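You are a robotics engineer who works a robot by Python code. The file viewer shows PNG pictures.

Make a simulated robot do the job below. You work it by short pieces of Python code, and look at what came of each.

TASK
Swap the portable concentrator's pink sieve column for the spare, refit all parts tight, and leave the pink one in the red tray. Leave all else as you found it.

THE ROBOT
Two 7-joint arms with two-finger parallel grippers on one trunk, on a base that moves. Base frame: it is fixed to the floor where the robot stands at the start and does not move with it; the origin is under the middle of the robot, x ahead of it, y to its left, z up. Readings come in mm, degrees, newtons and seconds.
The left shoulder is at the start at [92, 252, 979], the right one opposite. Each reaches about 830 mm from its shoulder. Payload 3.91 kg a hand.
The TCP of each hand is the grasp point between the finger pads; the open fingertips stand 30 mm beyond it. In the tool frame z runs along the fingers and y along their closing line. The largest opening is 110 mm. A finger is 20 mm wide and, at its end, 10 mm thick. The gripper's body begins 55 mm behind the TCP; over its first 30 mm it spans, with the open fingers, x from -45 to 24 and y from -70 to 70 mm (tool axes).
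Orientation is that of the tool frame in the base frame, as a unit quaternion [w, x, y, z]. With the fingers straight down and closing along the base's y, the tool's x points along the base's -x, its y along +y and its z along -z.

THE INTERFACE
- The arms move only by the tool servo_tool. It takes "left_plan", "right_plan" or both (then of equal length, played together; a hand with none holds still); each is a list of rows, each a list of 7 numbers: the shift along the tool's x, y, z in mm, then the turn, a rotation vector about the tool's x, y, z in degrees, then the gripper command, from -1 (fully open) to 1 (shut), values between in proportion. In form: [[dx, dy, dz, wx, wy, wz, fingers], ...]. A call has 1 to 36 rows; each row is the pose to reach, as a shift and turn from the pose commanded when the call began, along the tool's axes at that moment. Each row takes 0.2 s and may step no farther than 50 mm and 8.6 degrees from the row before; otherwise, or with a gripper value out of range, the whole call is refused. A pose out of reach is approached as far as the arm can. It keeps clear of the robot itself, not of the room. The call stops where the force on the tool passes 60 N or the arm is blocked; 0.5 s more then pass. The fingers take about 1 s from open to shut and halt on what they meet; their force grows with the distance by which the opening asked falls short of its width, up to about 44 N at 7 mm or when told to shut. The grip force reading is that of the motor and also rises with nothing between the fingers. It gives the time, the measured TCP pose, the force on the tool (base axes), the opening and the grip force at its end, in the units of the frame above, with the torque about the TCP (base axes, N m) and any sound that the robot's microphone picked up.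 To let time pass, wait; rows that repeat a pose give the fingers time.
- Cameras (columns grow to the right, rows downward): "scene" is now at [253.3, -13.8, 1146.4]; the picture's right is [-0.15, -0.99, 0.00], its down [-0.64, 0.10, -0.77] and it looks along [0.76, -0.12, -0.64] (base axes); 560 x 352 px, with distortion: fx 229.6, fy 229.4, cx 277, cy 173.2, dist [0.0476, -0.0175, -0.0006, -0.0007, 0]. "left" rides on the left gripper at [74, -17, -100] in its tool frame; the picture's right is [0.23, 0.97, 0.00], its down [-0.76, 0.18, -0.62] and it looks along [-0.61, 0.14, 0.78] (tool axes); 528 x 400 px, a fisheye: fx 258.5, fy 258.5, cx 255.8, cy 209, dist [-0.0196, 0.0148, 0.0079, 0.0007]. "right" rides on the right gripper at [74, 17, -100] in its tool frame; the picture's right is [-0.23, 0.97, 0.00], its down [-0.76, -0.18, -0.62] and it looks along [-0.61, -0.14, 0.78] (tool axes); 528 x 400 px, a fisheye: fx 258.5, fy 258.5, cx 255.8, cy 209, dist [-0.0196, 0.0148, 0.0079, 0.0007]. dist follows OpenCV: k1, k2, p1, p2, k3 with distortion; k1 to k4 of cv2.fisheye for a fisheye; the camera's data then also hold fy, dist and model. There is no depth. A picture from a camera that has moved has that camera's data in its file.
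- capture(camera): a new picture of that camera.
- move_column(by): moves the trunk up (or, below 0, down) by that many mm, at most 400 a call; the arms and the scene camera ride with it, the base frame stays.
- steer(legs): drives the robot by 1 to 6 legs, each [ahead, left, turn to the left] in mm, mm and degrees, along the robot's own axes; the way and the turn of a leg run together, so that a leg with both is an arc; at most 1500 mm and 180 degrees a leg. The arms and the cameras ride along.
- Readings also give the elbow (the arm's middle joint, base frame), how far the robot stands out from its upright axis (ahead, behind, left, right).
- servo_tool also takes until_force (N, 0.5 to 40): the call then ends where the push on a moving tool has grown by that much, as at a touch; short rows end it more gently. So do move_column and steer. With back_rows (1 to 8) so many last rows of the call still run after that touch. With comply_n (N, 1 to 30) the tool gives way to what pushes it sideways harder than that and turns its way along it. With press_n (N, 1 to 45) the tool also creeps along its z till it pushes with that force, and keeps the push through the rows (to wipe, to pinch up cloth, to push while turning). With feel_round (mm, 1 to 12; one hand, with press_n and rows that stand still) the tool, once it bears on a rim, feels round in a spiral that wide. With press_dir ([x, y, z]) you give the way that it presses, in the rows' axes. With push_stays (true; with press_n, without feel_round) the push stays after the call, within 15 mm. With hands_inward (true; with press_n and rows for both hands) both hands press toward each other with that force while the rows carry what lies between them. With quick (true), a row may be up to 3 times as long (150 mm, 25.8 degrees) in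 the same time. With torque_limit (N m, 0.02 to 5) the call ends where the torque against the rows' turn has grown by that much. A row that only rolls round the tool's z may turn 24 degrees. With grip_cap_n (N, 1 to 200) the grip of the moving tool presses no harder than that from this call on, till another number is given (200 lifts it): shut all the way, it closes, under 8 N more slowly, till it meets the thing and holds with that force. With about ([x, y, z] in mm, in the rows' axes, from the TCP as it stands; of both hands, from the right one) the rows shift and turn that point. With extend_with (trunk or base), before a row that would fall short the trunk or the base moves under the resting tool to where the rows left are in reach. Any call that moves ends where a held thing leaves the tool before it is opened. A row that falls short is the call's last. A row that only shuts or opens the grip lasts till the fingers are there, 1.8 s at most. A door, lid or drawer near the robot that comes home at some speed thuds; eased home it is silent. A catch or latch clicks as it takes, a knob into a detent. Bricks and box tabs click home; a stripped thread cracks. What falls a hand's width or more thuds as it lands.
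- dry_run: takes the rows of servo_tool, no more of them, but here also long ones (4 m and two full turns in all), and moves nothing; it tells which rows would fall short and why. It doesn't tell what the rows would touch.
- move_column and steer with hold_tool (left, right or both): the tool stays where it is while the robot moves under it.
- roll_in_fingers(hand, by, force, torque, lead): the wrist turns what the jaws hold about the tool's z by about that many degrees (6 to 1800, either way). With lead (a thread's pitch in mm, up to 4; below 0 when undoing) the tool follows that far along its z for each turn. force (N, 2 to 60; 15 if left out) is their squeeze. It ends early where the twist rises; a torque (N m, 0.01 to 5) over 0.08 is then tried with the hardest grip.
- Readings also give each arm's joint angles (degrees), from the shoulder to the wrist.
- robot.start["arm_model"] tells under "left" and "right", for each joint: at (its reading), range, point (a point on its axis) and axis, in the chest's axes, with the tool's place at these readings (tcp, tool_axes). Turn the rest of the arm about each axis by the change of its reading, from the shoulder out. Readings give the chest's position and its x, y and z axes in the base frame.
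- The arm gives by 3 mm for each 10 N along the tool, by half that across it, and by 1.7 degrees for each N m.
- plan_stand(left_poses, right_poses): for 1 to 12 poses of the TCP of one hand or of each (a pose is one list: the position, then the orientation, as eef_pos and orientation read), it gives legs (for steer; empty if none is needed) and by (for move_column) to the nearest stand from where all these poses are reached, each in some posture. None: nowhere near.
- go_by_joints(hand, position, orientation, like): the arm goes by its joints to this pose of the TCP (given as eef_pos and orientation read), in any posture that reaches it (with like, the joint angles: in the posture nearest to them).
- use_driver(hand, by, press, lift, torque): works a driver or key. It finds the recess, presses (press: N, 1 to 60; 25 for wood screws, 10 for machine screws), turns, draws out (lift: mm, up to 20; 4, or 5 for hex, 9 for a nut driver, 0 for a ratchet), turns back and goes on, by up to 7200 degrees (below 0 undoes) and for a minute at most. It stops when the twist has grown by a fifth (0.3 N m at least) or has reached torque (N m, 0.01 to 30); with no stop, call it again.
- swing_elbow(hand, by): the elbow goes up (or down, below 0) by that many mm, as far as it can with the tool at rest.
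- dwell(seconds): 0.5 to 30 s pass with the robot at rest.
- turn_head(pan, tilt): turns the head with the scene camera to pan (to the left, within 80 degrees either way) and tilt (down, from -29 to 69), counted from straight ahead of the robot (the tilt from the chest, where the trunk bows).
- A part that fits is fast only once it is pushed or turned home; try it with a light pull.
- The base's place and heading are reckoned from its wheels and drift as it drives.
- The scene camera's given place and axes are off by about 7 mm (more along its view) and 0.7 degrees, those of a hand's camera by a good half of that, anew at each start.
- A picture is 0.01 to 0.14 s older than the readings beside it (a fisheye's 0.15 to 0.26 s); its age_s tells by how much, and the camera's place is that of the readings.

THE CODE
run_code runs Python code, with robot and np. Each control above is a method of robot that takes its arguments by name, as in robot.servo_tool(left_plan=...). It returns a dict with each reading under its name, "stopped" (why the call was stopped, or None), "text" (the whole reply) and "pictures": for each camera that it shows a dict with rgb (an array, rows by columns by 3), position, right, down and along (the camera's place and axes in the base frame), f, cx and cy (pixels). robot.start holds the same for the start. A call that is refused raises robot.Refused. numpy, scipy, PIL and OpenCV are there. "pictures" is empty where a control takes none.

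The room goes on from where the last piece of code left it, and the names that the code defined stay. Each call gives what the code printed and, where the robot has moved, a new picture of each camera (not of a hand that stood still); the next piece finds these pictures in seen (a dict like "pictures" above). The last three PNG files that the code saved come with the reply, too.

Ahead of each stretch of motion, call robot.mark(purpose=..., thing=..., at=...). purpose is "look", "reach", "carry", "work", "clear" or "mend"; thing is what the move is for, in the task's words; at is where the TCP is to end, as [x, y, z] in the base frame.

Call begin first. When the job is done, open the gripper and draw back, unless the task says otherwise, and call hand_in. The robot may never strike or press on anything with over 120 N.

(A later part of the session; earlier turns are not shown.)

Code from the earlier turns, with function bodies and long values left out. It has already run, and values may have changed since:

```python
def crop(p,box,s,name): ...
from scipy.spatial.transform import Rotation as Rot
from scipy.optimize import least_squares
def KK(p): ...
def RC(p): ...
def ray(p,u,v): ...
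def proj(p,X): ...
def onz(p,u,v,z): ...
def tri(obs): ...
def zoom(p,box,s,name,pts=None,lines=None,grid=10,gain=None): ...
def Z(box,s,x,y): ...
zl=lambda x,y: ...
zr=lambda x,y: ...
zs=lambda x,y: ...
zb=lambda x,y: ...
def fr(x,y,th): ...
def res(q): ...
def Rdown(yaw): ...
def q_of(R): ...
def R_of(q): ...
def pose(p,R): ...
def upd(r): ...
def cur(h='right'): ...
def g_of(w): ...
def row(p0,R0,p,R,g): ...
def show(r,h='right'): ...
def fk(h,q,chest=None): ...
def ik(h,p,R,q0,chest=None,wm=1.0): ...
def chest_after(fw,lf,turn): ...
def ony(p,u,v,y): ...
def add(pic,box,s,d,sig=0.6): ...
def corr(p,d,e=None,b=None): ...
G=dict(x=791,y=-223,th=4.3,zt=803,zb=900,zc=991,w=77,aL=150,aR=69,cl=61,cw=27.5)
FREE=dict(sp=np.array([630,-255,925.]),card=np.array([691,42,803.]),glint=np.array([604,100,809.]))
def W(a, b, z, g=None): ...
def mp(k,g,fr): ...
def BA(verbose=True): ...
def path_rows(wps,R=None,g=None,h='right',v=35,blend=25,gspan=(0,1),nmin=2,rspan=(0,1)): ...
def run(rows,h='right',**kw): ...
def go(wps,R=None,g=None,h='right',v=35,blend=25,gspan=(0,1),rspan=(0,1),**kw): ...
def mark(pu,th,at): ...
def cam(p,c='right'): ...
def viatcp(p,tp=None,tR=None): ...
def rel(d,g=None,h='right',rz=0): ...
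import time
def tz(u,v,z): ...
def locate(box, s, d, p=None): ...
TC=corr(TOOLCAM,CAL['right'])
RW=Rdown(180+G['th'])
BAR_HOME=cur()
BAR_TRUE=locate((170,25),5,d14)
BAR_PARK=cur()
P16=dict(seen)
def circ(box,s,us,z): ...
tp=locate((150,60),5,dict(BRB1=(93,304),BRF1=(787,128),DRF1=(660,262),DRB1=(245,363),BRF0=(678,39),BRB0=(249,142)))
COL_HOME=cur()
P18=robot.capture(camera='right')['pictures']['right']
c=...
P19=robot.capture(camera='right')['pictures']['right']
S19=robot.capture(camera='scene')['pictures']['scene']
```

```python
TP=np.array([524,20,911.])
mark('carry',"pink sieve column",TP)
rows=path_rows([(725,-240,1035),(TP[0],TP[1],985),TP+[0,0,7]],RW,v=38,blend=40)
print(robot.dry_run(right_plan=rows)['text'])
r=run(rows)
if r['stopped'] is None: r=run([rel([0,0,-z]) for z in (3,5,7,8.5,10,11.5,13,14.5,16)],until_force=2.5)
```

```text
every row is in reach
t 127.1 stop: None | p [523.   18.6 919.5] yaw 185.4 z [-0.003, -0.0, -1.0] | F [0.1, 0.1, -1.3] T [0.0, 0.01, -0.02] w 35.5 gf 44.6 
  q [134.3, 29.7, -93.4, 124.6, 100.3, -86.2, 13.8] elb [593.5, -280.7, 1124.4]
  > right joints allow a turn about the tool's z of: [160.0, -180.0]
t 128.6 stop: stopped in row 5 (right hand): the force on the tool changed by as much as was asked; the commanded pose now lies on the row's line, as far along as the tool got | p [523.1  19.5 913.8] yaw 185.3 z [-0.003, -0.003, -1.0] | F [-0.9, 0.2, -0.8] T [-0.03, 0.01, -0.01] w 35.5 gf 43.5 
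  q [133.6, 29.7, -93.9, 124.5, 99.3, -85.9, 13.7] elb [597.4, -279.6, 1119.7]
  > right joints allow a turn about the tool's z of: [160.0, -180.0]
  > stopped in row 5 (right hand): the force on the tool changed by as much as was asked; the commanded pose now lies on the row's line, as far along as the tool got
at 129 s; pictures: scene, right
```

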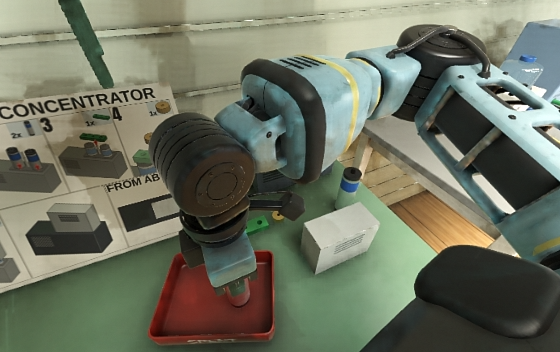

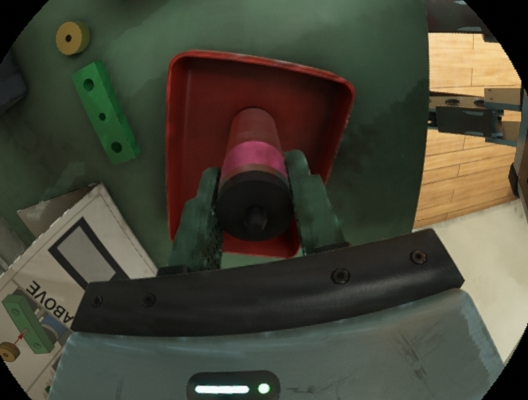

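```python
p0,R0=cur()
mark('clear',"pink sieve column",p0+[0,0,70])
r=run([rel([0,0,-0.3],g_of(56))])
SP=np.array([FREE['sp'][0]+0.3,FREE['sp'][1],907.])
mark('reach',"spare column",SP)
r=go([p0+[0,0,92],SP+[0,0,98],SP],RW,v=38,blend=35)
zoom(robot.capture(camera='right')['pictures']['right'],(160,70,340,260),5,'a.png',gain=0.65)
```

```text
t 129.1 stop: None | p [521.7  18.4 913.6] yaw 185.3 z [-0.003, -0.003, -1.0] | F [0.3, 0.3, 0.4] T [-0.04, 0.0, -0.02] w 56.6 gf 0.0 
  q [133.5, 29.6, -93.9, 124.7, 99.1, -85.9, 13.9] elb [599.5, -277.6, 1117.6]
  > right joints allow a turn about the tool's z of: [160.0, -180.0]
t 132.6 stop: None | p [ 641.6 -249.7  906.1] yaw 185.3 z [-0.003, -0.0, -1.0] | F [0.7, 0.2, 0.3] T [0.02, -0.01, 0.02] w 56.6 gf 0.1 
  q [129.7, 75.8, -92.4, 120.1, 94.2, -93.3, -36.0] elb [460.8, -497.5, 1077.1]
  > right joints allow a turn about the tool's z of: [200.0, -130.0]
at 133 s; pictures: scene, right, a.png
```

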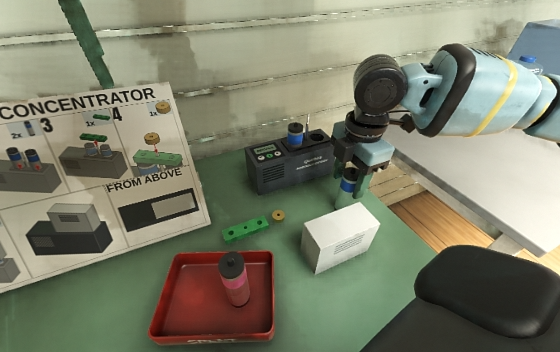

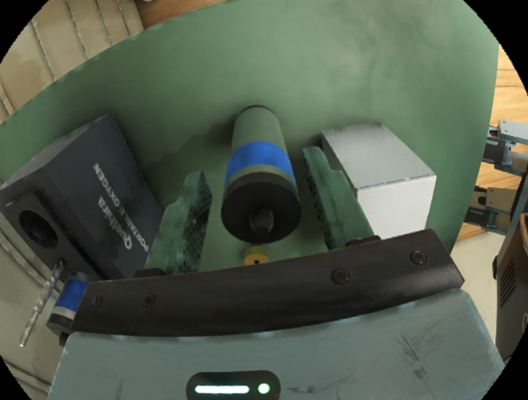

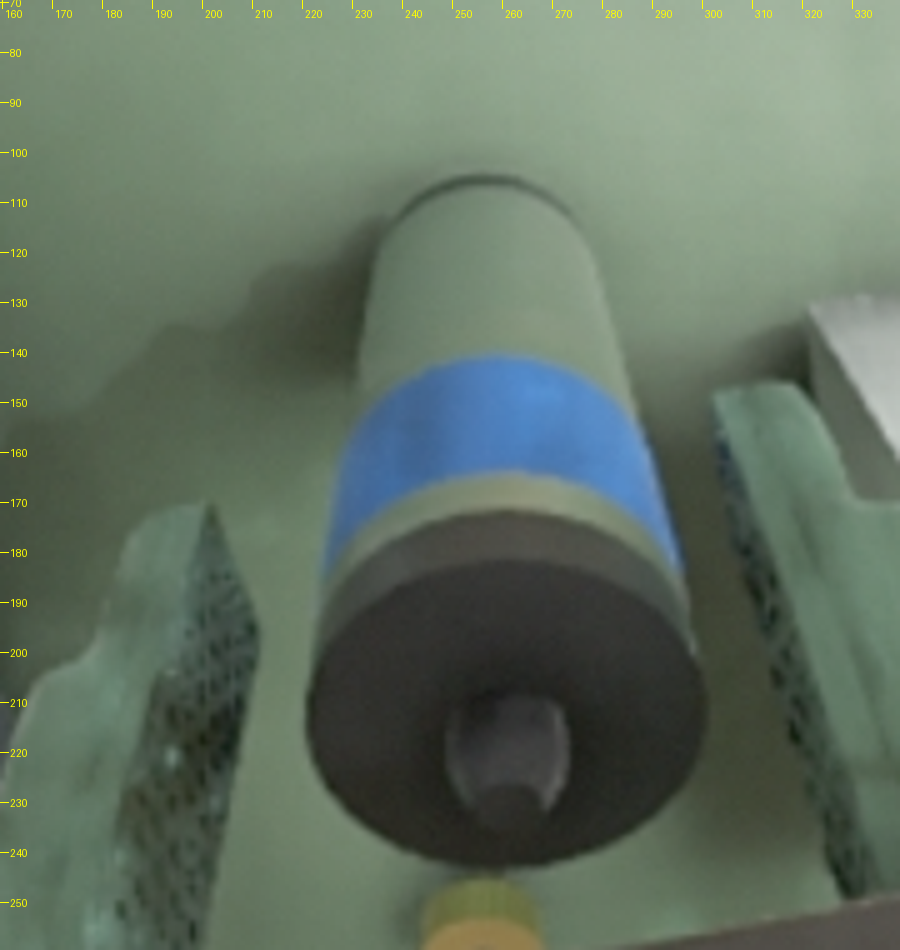

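```python
P20=dict(seen)
for z in (-7,-8.5,-10):
    c=circ((160,70),5,[(510,559),(400,587),(328,650),(306,720),(400,843),(515,868),(640,826),(707,718),(682,642),(612,582)],z)
zoom(P20['right'],(0,170,130,360),6,'a.png',gain=0.6)
```

```text
circle centre (tool) [-0.29  2.59] dia 36.0 res [ 0.13 -0.06 -0.01  0.16 -0.27  0.13  0.05  0.13 -0.22 -0.04]
circle centre (tool) [0.95 2.82] dia 35.4 res [ 0.13 -0.06 -0.01  0.16 -0.27  0.12  0.05  0.13 -0.21 -0.04]
circle centre (tool) [2.2  3.05] dia 34.8 res [ 0.12 -0.06 -0.01  0.16 -0.26  0.12  0.05  0.12 -0.21 -0.04]
at 133 s; pictures: a.png
```

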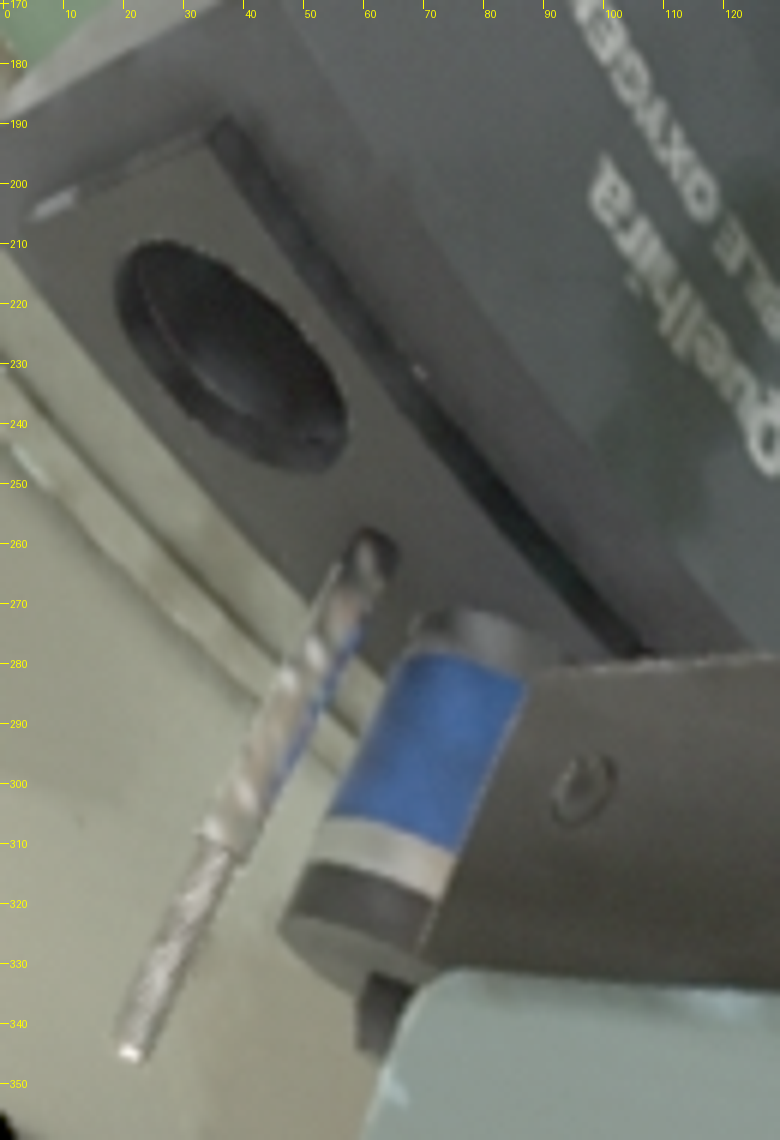

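```python
r=run([[0.5,2.5,0,0,0,0,g_of(48)],[0.5,2.5,0,0,0,0,1]],grip_cap_n=40)
p0,R0=cur();SP_GRIP=cur()
if r['stopped'] is None and 33<r['right_gripper_width']<38:
    H=W(0,-G['hs']+0.8,1018)
    mark('carry',"spare column",W(0,-G['hs'],944))
    r=go([p0+[0,0,125],H+[0,0,20],H],RW,v=32,blend=45)
P21=robot.capture(camera='right')['pictures']['right'];S21=robot.capture(camera='scene')['pictures']['scene']
zoom(S21,(270,70,350,160),11,'a.png',gain=0.7)
zoom(P21,(160,50,330,250),5,'b.png',gain=0.65)
```

```text
t 133.3 stop: None | p [ 638.7 -250.5  906.1] yaw 185.3 z [-0.001, 0.001, -1.0] | F [-1.2, 0.3, 0.0] T [0.04, 0.0, 0.06] w 35.5 gf 44.1 
  q [129.6, 76.2, -92.2, 120.8, 94.1, -93.3, -35.8] elb [456.3, -500.4, 1076.3]
  > right joints allow a turn about the tool's z of: [200.0, -130.0]
t 135.9 stop: None | p [ 796.8 -248.5 1016.2] yaw 185.3 z [-0.001, 0.001, -1.0] | F [-0.6, -0.5, -1.7] T [0.0, 0.01, -0.01] w 35.0 gf 44.5 
  q [136.7, 53.0, -87.3, 74.9, 95.0, -105.9, -57.6] elb [546.8, -405.7, 1121.8]
  > right joints allow a turn about the tool's z of: [230.0, -110.0]
at 136 s; pictures: scene, right, a.png, b.png
```

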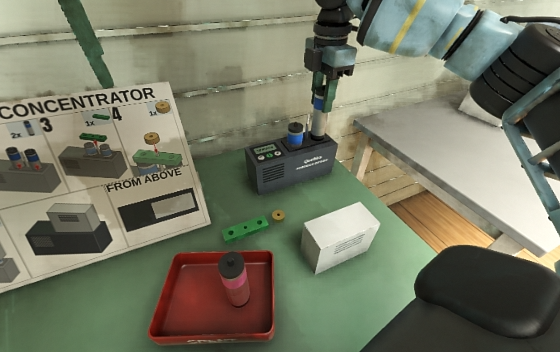

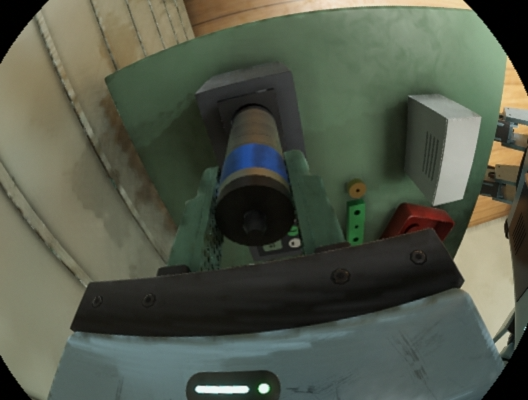

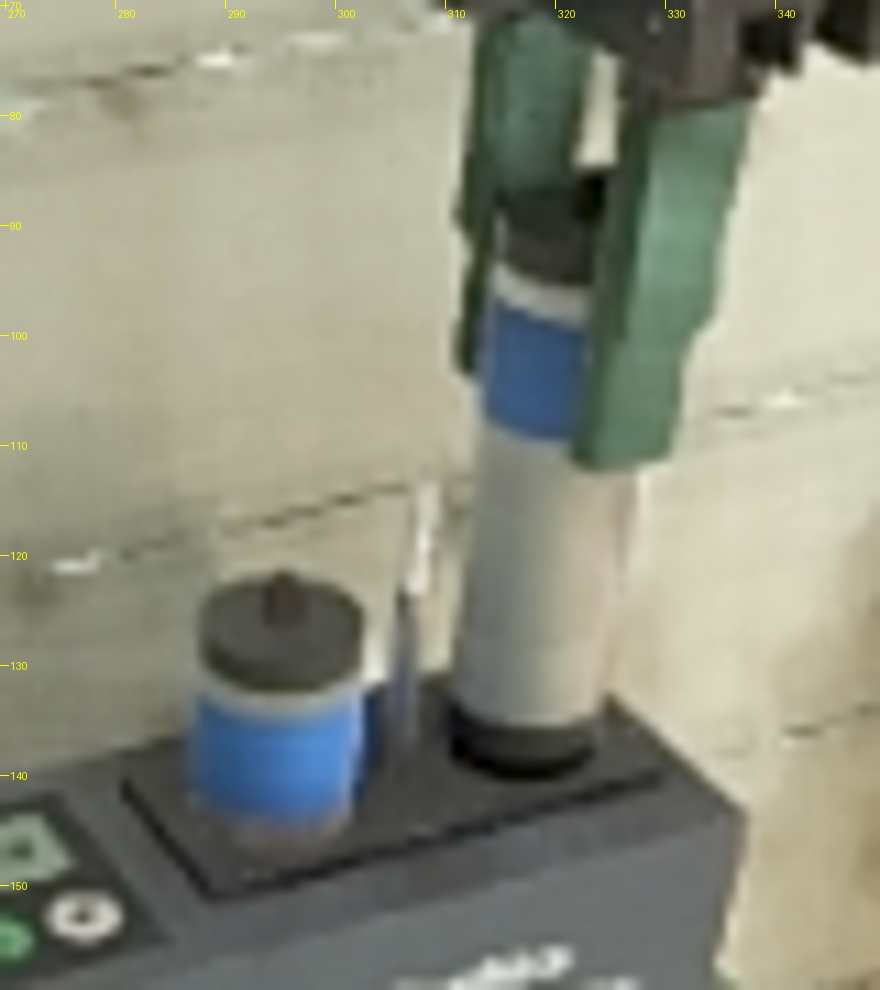

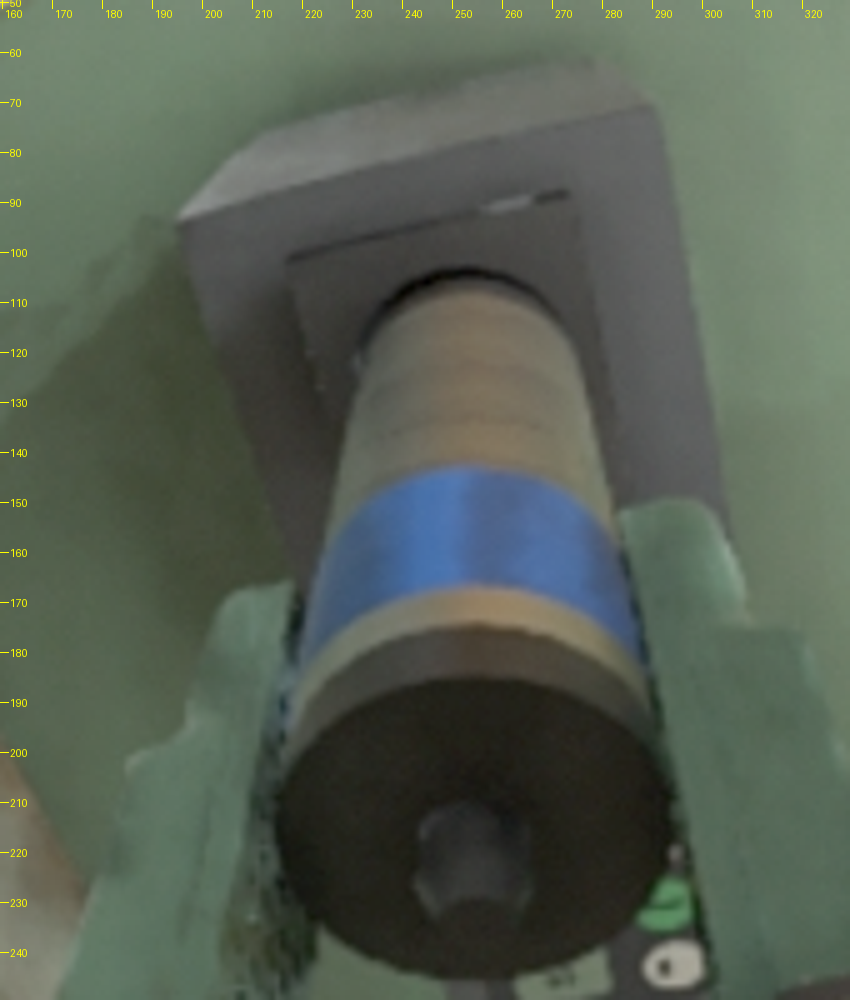

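```python
tp=locate((160,50),5,dict(BRB1=(174,222),BRF1=(657,102),DRF1=(573,195),DRB1=(283,264)))
c=circ((160,50),5,[(478,676),(370,703),(293,770),(275,830),(370,955),(488,982),(615,935),(673,830),(645,752),(578,698)],-9.0)
R0=cur()[1]
print('column foot - socket',tp+R0@np.r_[c,104]-W(0,-G['hs'],G['zd']))
s=circ((160,50),5,[(360,345),(385,303),(420,277),(462,267),(505,275),(545,303)],tp[2]-G['zd'])
zoom(P21,(222,92,286,135),16,'a.png',gain=0.6)
zoom(P19,(222,92,286,135),16,'b.png',gain=0.6)
```

```text
true-reading [ 0.05 -0.7   2.02 -0.01  0.   -0.08] true TCP [ 796.85 -249.2  1018.22] rms px 0.24
circle centre (tool) [ 0.35 -0.27] dia 35.4 res [ 0.15 -0.16  0.    0.16 -0.34  0.3  -0.03 -0.04 -0.13  0.07]
column foot - socket [-0.69  0.4   9.59]
circle centre (tool) [ 0.82 -0.91] dia 35.9 res [ 0.14 -0.24 -0.02  0.15  0.05 -0.08]
at 136 s; pictures: a.png, b.png
```

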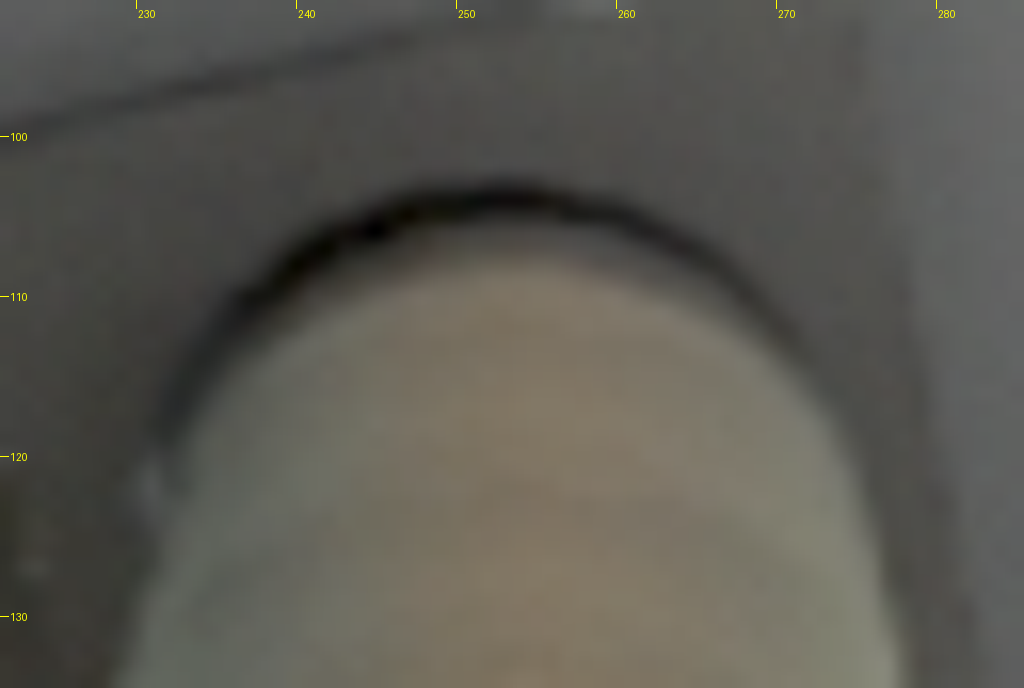

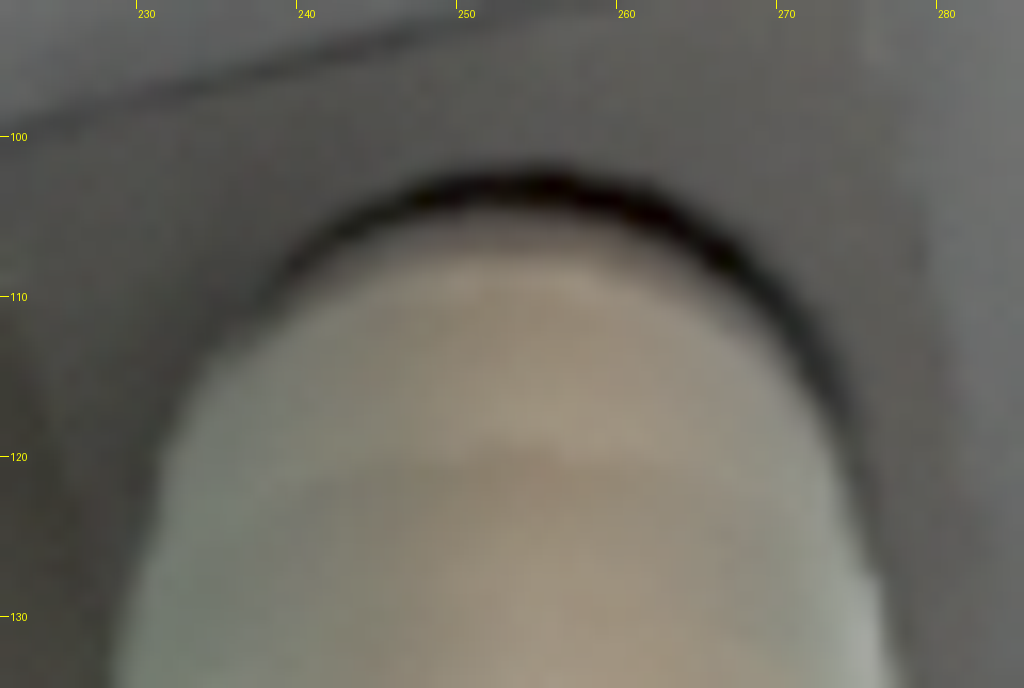

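```python
mark('carry',"spare column",W(0,-G['hs'],942))
r=run([rel([0.7,-0.3,-z]) for z in (2,5,8,11,14,19,28,40,52,62,68,72,75,78)],until_force=7)
```

```text
t 139.9 stop: None | p [ 797.7 -249.1  941.5] yaw 185.3 z [-0.001, 0.001, -1.0] | F [-0.3, 0.0, 1.8] T [-0.07, 0.01, -0.02] w 35.0 gf 44.2 
  q [129.7, 55.6, -89.6, 79.3, 93.1, -97.2, -56.4] elb [543.4, -416.1, 1090.3]
  > right joints allow a turn about the tool's z of: [230.0, -110.0]
at 140 s; pictures: scene, right
```

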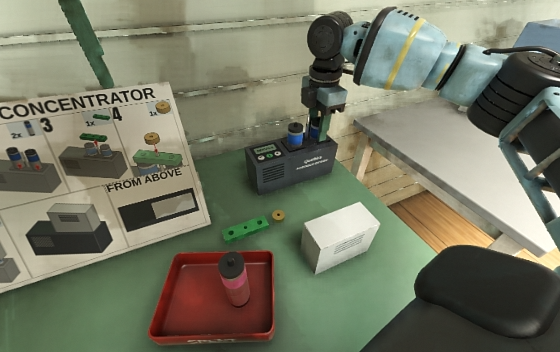

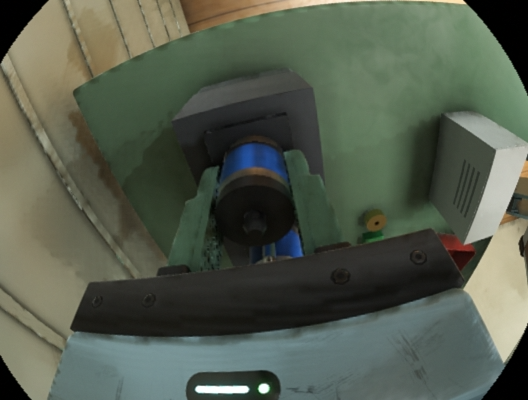

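```python
mark('work',"spare column",W(0,-G['hs'],941))
r=run([rel([0,0,-z]) for z in (1.5,3,4.5,6,7)],until_force=16)
P22=robot.capture(camera='right')['pictures']['right']
zoom(P22,(150,60,340,260),5,'a.png',gain=0.65)
```

```text
t 141.1 stop: None | p [ 797.3 -248.9  941.4] yaw 185.4 z [0.003, 0.0, -1.0] | F [-0.1, -2.1, 14.7] T [-0.11, 0.06, 0.0] w 35.0 gf 44.0 
  q [129.5, 55.6, -89.5, 79.4, 92.8, -97.1, -56.4] elb [543.8, -418.1, 1089.9]
  > right joints allow a turn about the tool's z of: [230.0, -110.0]
at 141 s; pictures: scene, a.png
```

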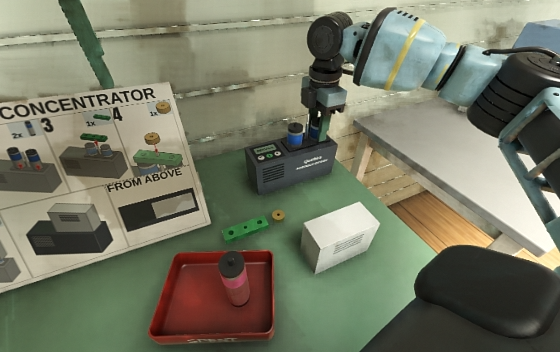

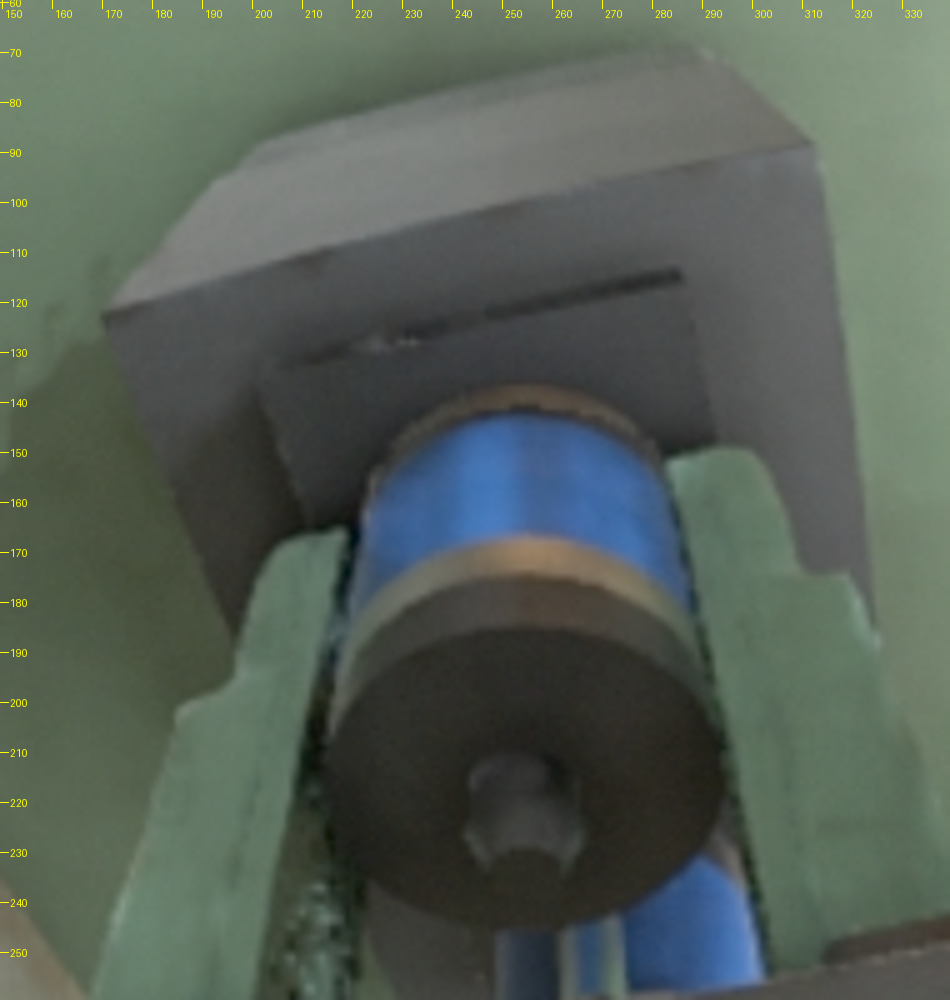

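```python
p0,R0=cur()
mark('clear',"spare column",p0+[0,0,80])
r=run([rel([0,0,6.5]),rel([0,0,7],g_of(54))])
p0,R0=cur();BG=BAR_PARK[0]+[0,0,0.5]
mark('reach',"green bar",BG)
r=go([p0+[0,0,95],(725,-175,1035),BG+[0,0,135],BG+[0,0,2]],RW,g_of(44),v=38,blend=40,gspan=(0.3,0.7))
P23=robot.capture(camera='right')['pictures']['right']
zoom(P23,(170,25,320,255),5,'a.png',gain=0.75)
```

```text
t 142.1 stop: None | p [ 797.7 -248.9  939.9] yaw 185.8 z [0.004, -0.001, -1.0] | F [-0.3, -0.4, 0.2] T [0.04, 0.01, 0.01] w 54.4 gf 0.0 
  q [129.4, 55.7, -89.4, 79.8, 92.7, -97.1, -56.7] elb [544.2, -417.2, 1087.8]
  > right joints allow a turn about the tool's z of: [230.0, -110.0]
t 145.5 stop: None | p [652.9 -20.5 835.7] yaw 185.4 z [-0.003, 0.003, -1.0] | F [-0.7, 0.5, -1.0] T [0.03, -0.01, 0.02] w 43.2 gf 0.1 
  q [121.1, 37.2, -95.4, 106.0, 87.7, -84.3, -11.5] elb [592.2, -322.6, 1055.3]
  > right joints allow a turn about the tool's z of: [180.0, -160.0]
at 145 s; pictures: scene, right, a.png
```

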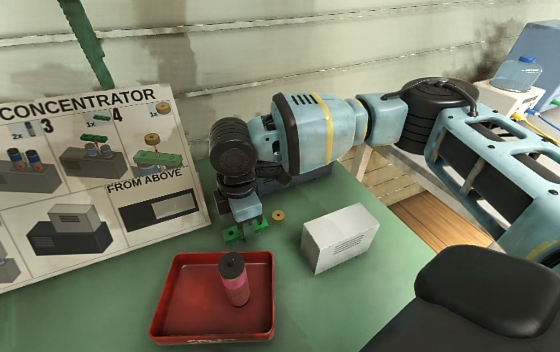

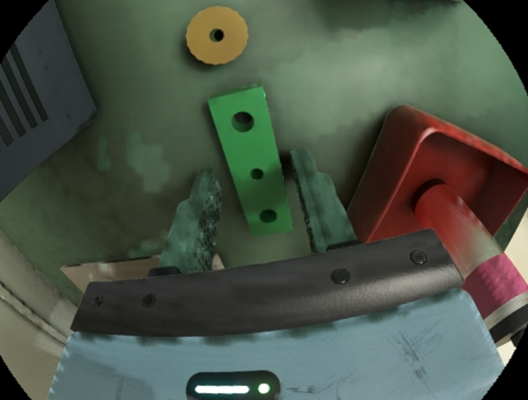

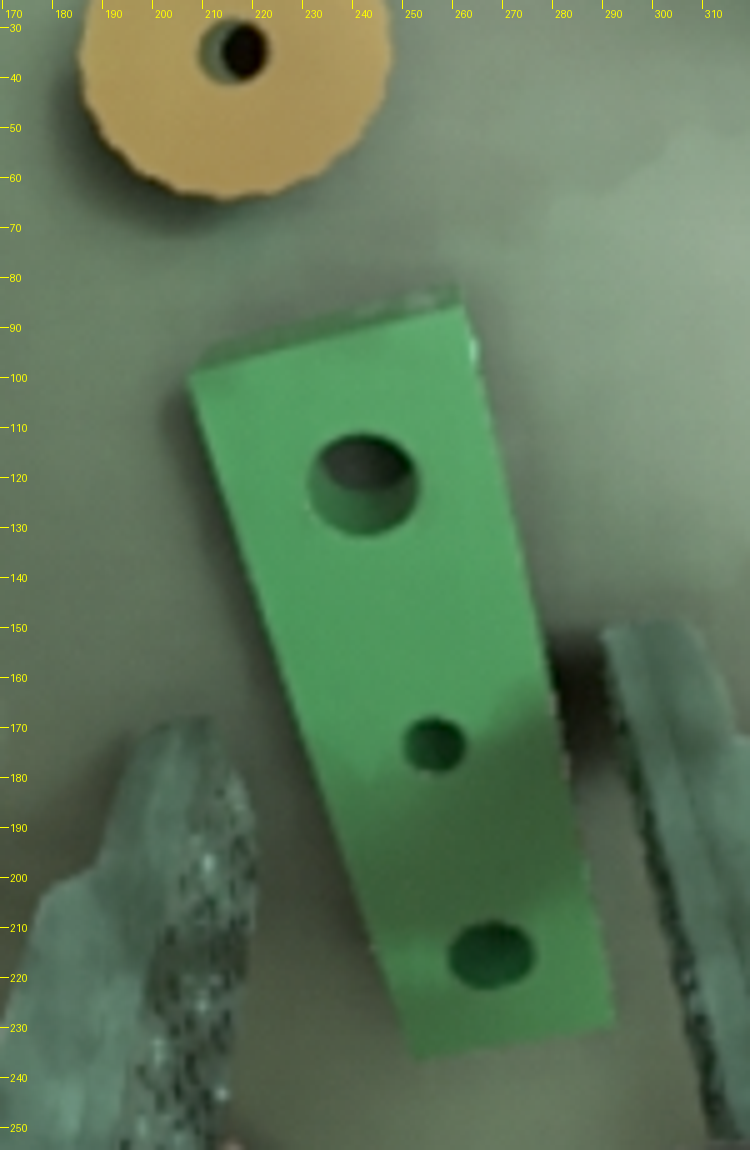

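```python
BARPT=dict(hC=(0,0),hR=(G['hs'],0),hL=(-G['hs'],0),YRB1=(G['yl'],-G['yw']),YRF1=(G['yl'],G['yw']),YLB1=(-G['yl'],-G['yw']),YLF1=(-G['yl'],G['yw']))
def bar_in_hand(box,s,d):
    X=np.array([list(BARPT[k])+[0] for k in d]);U=np.array([Z(box,s,*u) for u in d.values()])
    f=lambda x:(proj(TC,Rot.from_euler('z',x[3],degrees=True).apply(X)+x[:3])-U).ravel()
    r=least_squares(f,[0,0,21,0]);print('bar in tool',r.x,'rms',np.sqrt(np.mean(r.fun**2)).round(2));return r.x
b0=bar_in_hand((170,25),5,dict(hC=(425,787),hR=(349,520),hL=(485,998),YLB1=(404,1106),YRB1=(163,408),YRF1=(459,337)))
b1=bar_in_hand((170,25),5,dict(hC=(434,745),hR=(363,484),hL=(491,955),YLB1=(413,1061),YLF1=(616,1025),YRB1=(187,377),YRF1=(467,305)))
```

```text
bar in tool [-0.4  -0.14 21.74  0.23] rms 0.27
bar in tool [ 0.73  1.28 28.48  0.21] rms 0.16
at 145 s; pictures: none, as the robot has not moved
```

```python
time.sleep(0.4)
c=robot.capture(camera='right')['pictures']['right'];print(c['position'],P23['position'],viatcp(P23)['position'],P16['right']['position'],c['age_s'])
zoom(c,(170,25,320,255),5,'a.png',gain=0.75)
s=robot.capture(camera='scene')['pictures']['scene']
zoom(s,(205,170,295,255),10,'b.png');zoom(P16['scene'],(205,170,295,255),10,'c.png')
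```

```text
[643.7 -95.2 936.7] [643.7 -95.2 936.7] [643.36 -95.88 935.76] [643.8 -95.9 934.9] 0.199
at 145 s; pictures: a.png, b.png, c.png
```

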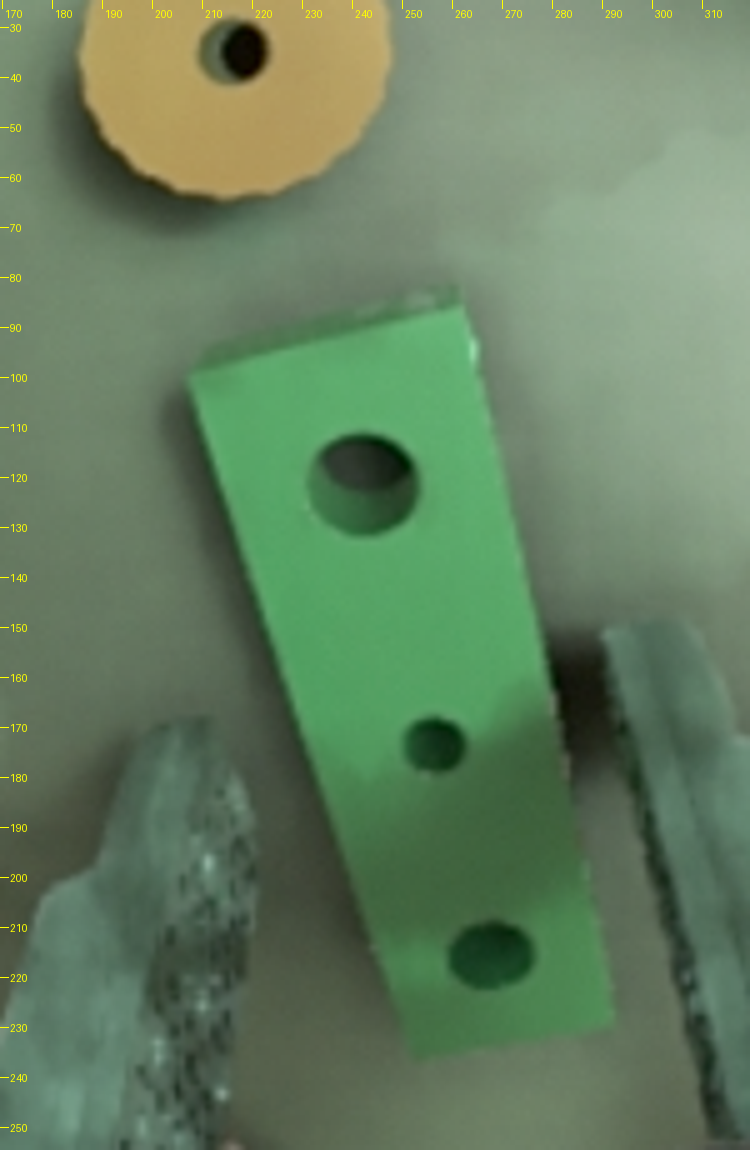

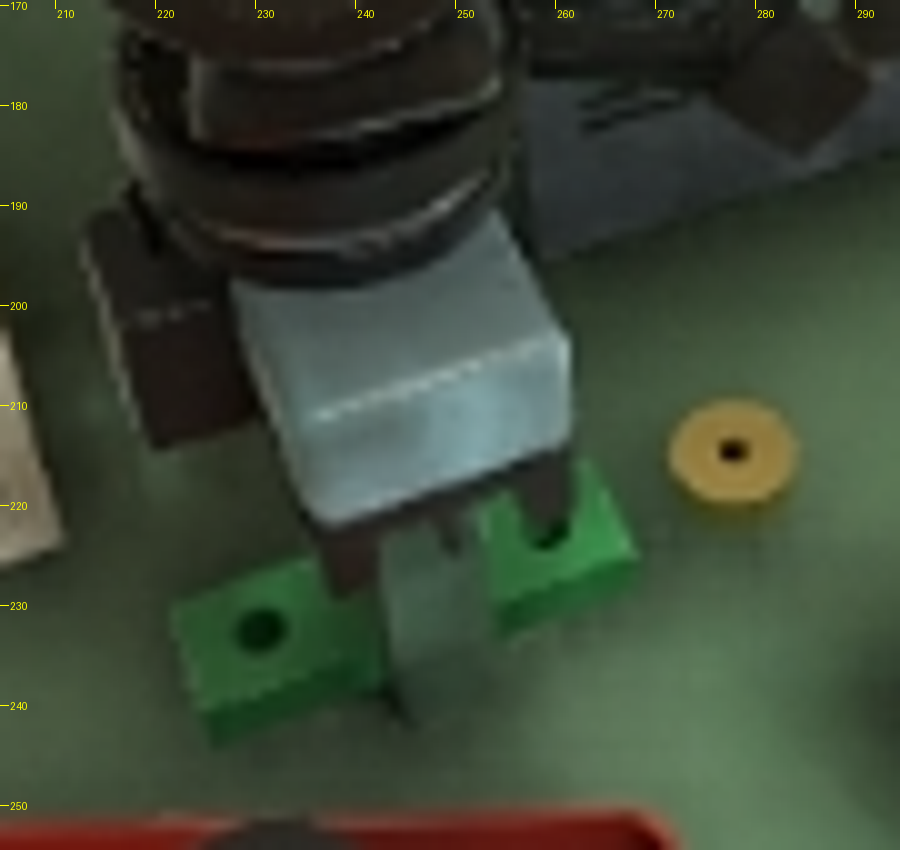

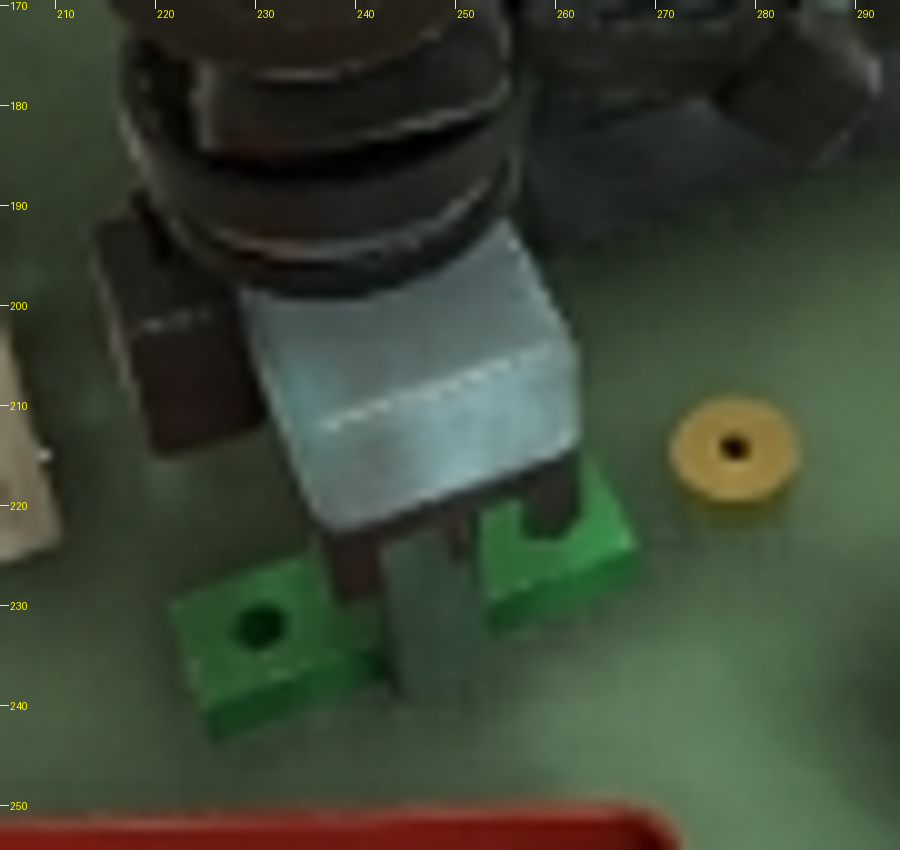

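```python
r=run([rel([-0.4,-2.2,-1.0],g_of(37)),rel([-0.4,-2.2,-1.0],1)],grip_cap_n=35)
p0,R0=cur();dz=p0[2]-BAR_PARK[0][2]
def soft(rows):
    # a slow last row, so that the picture at the end is fresh
    a,b=np.array(rows[-2]),np.array(rows[-1]);m=b.copy();d=np.linalg.norm((b-a)[:3]);m[:3]=b[:3]-(b-a)[:3]/d*min(0.6,d/3);return rows[:-1]+[m.tolist(),b.tolist()]
if r['stopped'] is None and 25<r['right_gripper_width']<30:
    H=W(0,0,986.4+dz+30)
    mark('carry',"green bar",W(0,0,986.4))
    r=run(soft(path_rows([p0+[0,0,140],(730,-135,1040),H+[0,0,25],H],RW,v=36,blend=40)))
P24=robot.capture(camera='right')['pictures']['right'];S24=robot.capture(camera='scene')['pictures']['scene']
zoom(P24,(170,25,320,255),5,'a.png',gain=0.7)
zoom(S24,(270,85,345,160),13,'b.png')
```

```text
t 146.5 stop: None | p [652.8 -23.6 836.2] yaw 185.3 z [-0.0, 0.003, -1.0] | F [-1.0, 0.4, -0.5] T [0.0, -0.01, -0.02] w 27.3 gf 34.7 
  q [121.1, 37.7, -95.3, 106.3, 87.6, -84.3, -11.6] elb [589.6, -323.0, 1054.5]
  > right joints allow a turn about the tool's z of: [180.0, -160.0]
t 149.8 stop: None | p [ 794.1 -221.  1017.1] yaw 185.3 z [-0.0, 0.003, -1.0] | F [0.5, 0.1, 0.1] T [-0.05, -0.01, 0.03] w 27.3 gf 34.6 
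  q [136.4, 50.4, -87.0, 75.7, 95.7, -105.6, -54.0] elb [553.7, -394.0, 1122.3]
  > right joints allow a turn about the tool's z of: [220.0, -110.0]
at 150 s; pictures: scene, right, a.png, b.png
```

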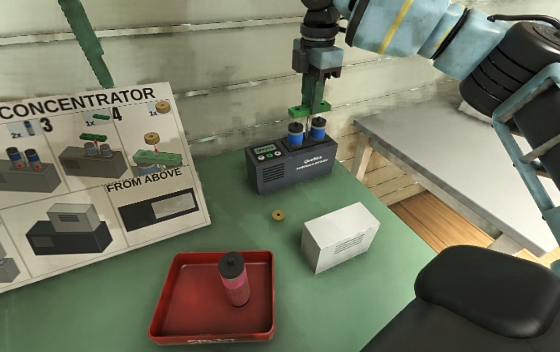

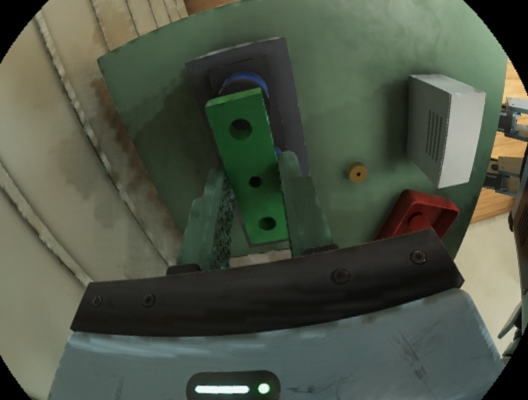

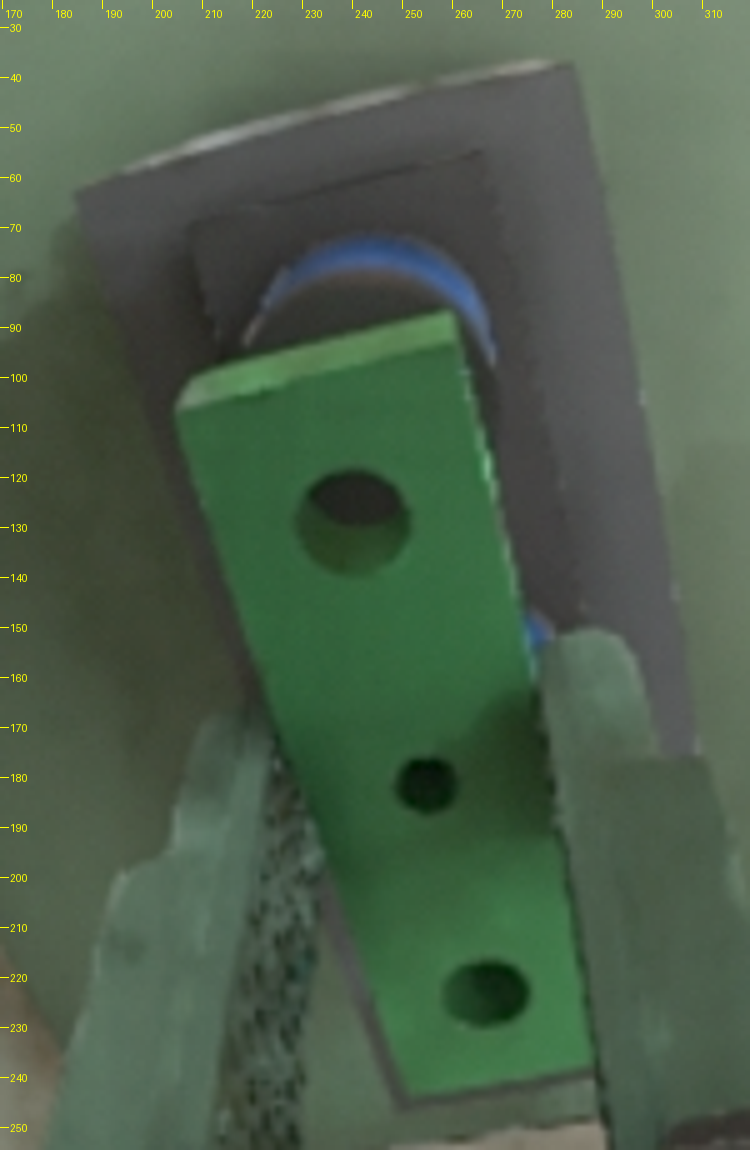

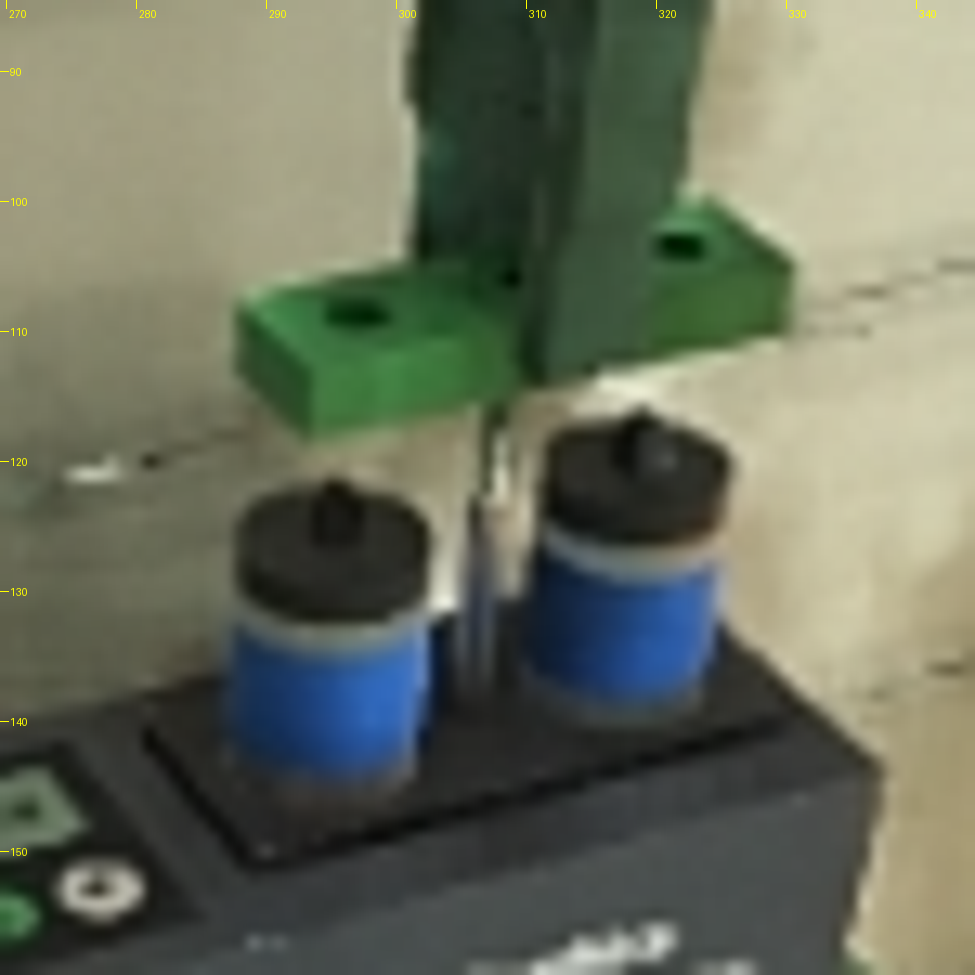

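```python
b2=bar_in_hand((170,25),5,dict(hC=(426,785),hR=(353,523),hL=(486,993),YLB1=(407,1099),YRB1=(173,413),YRF1=(458,341)))
tp=locate((170,25),5,dict(BRB1=(73,193),BRF1=(576,59),DRF1=(486,150),DRB1=(188,229)))
p0,R0=cur()
home=BAR_TRUE+BAR_HOME[1]@(b0[:3]+[0,0,6]);home2=BAR_HOME[0]+BAR_HOME[1]@(b0[:3]+[0,0,6])
print('home',home,home2,W(0,0,0));print('by picture',home-(tp+R0@(b2[:3]+[0,0,12])),'by reading',home2-(p0+R0@(b2[:3]+[0,0,12])))
```

```text
bar in tool [-1.57 -0.14 24.08  0.15] rms 0.2
true-reading [ 0.64  0.3   0.7   0.01  0.01 -0.22] true TCP [ 794.74 -220.7  1017.8 ] rms px 0.3
home [ 794.84 -217.91  958.67] [ 795.45 -217.43  958.76] [ 794.74 -218.18    0.  ]
by picture [  0.1    1.12 -23.05] by reading [  1.35   1.9  -22.26]
at 150 s; pictures: none, as the robot has not moved
```

```python
mark('carry',"green bar",W(0,-1.5,989))
r=run([rel([0.3,1.1,-z]) for z in (1,3,5,7,10,14,18,21,24,27,29,31)],until_force=5)
P25=robot.capture(camera='right')['pictures']['right']
zoom(P25,(170,25,320,255),5,'a.png',gain=0.7)
zoom(robot.capture(camera='scene')['pictures']['scene'],(270,90,345,155),14,'b.png')
```

```text
t 152.5 stop: None | p [ 794.7 -218.7  988.4] yaw 185.3 z [-0.001, 0.001, -1.0] | F [-1.3, -1.6, 2.2] T [0.0, 0.05, 0.01] w 27.3 gf 34.6 
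  q [134.6, 51.3, -89.1, 77.9, 95.5, -101.9, -53.2] elb [552.2, -398.2, 1112.1]
  > right joints allow a turn about the tool's z of: [220.0, -110.0]
at 153 s; pictures: scene, right, a.png, b.png
```

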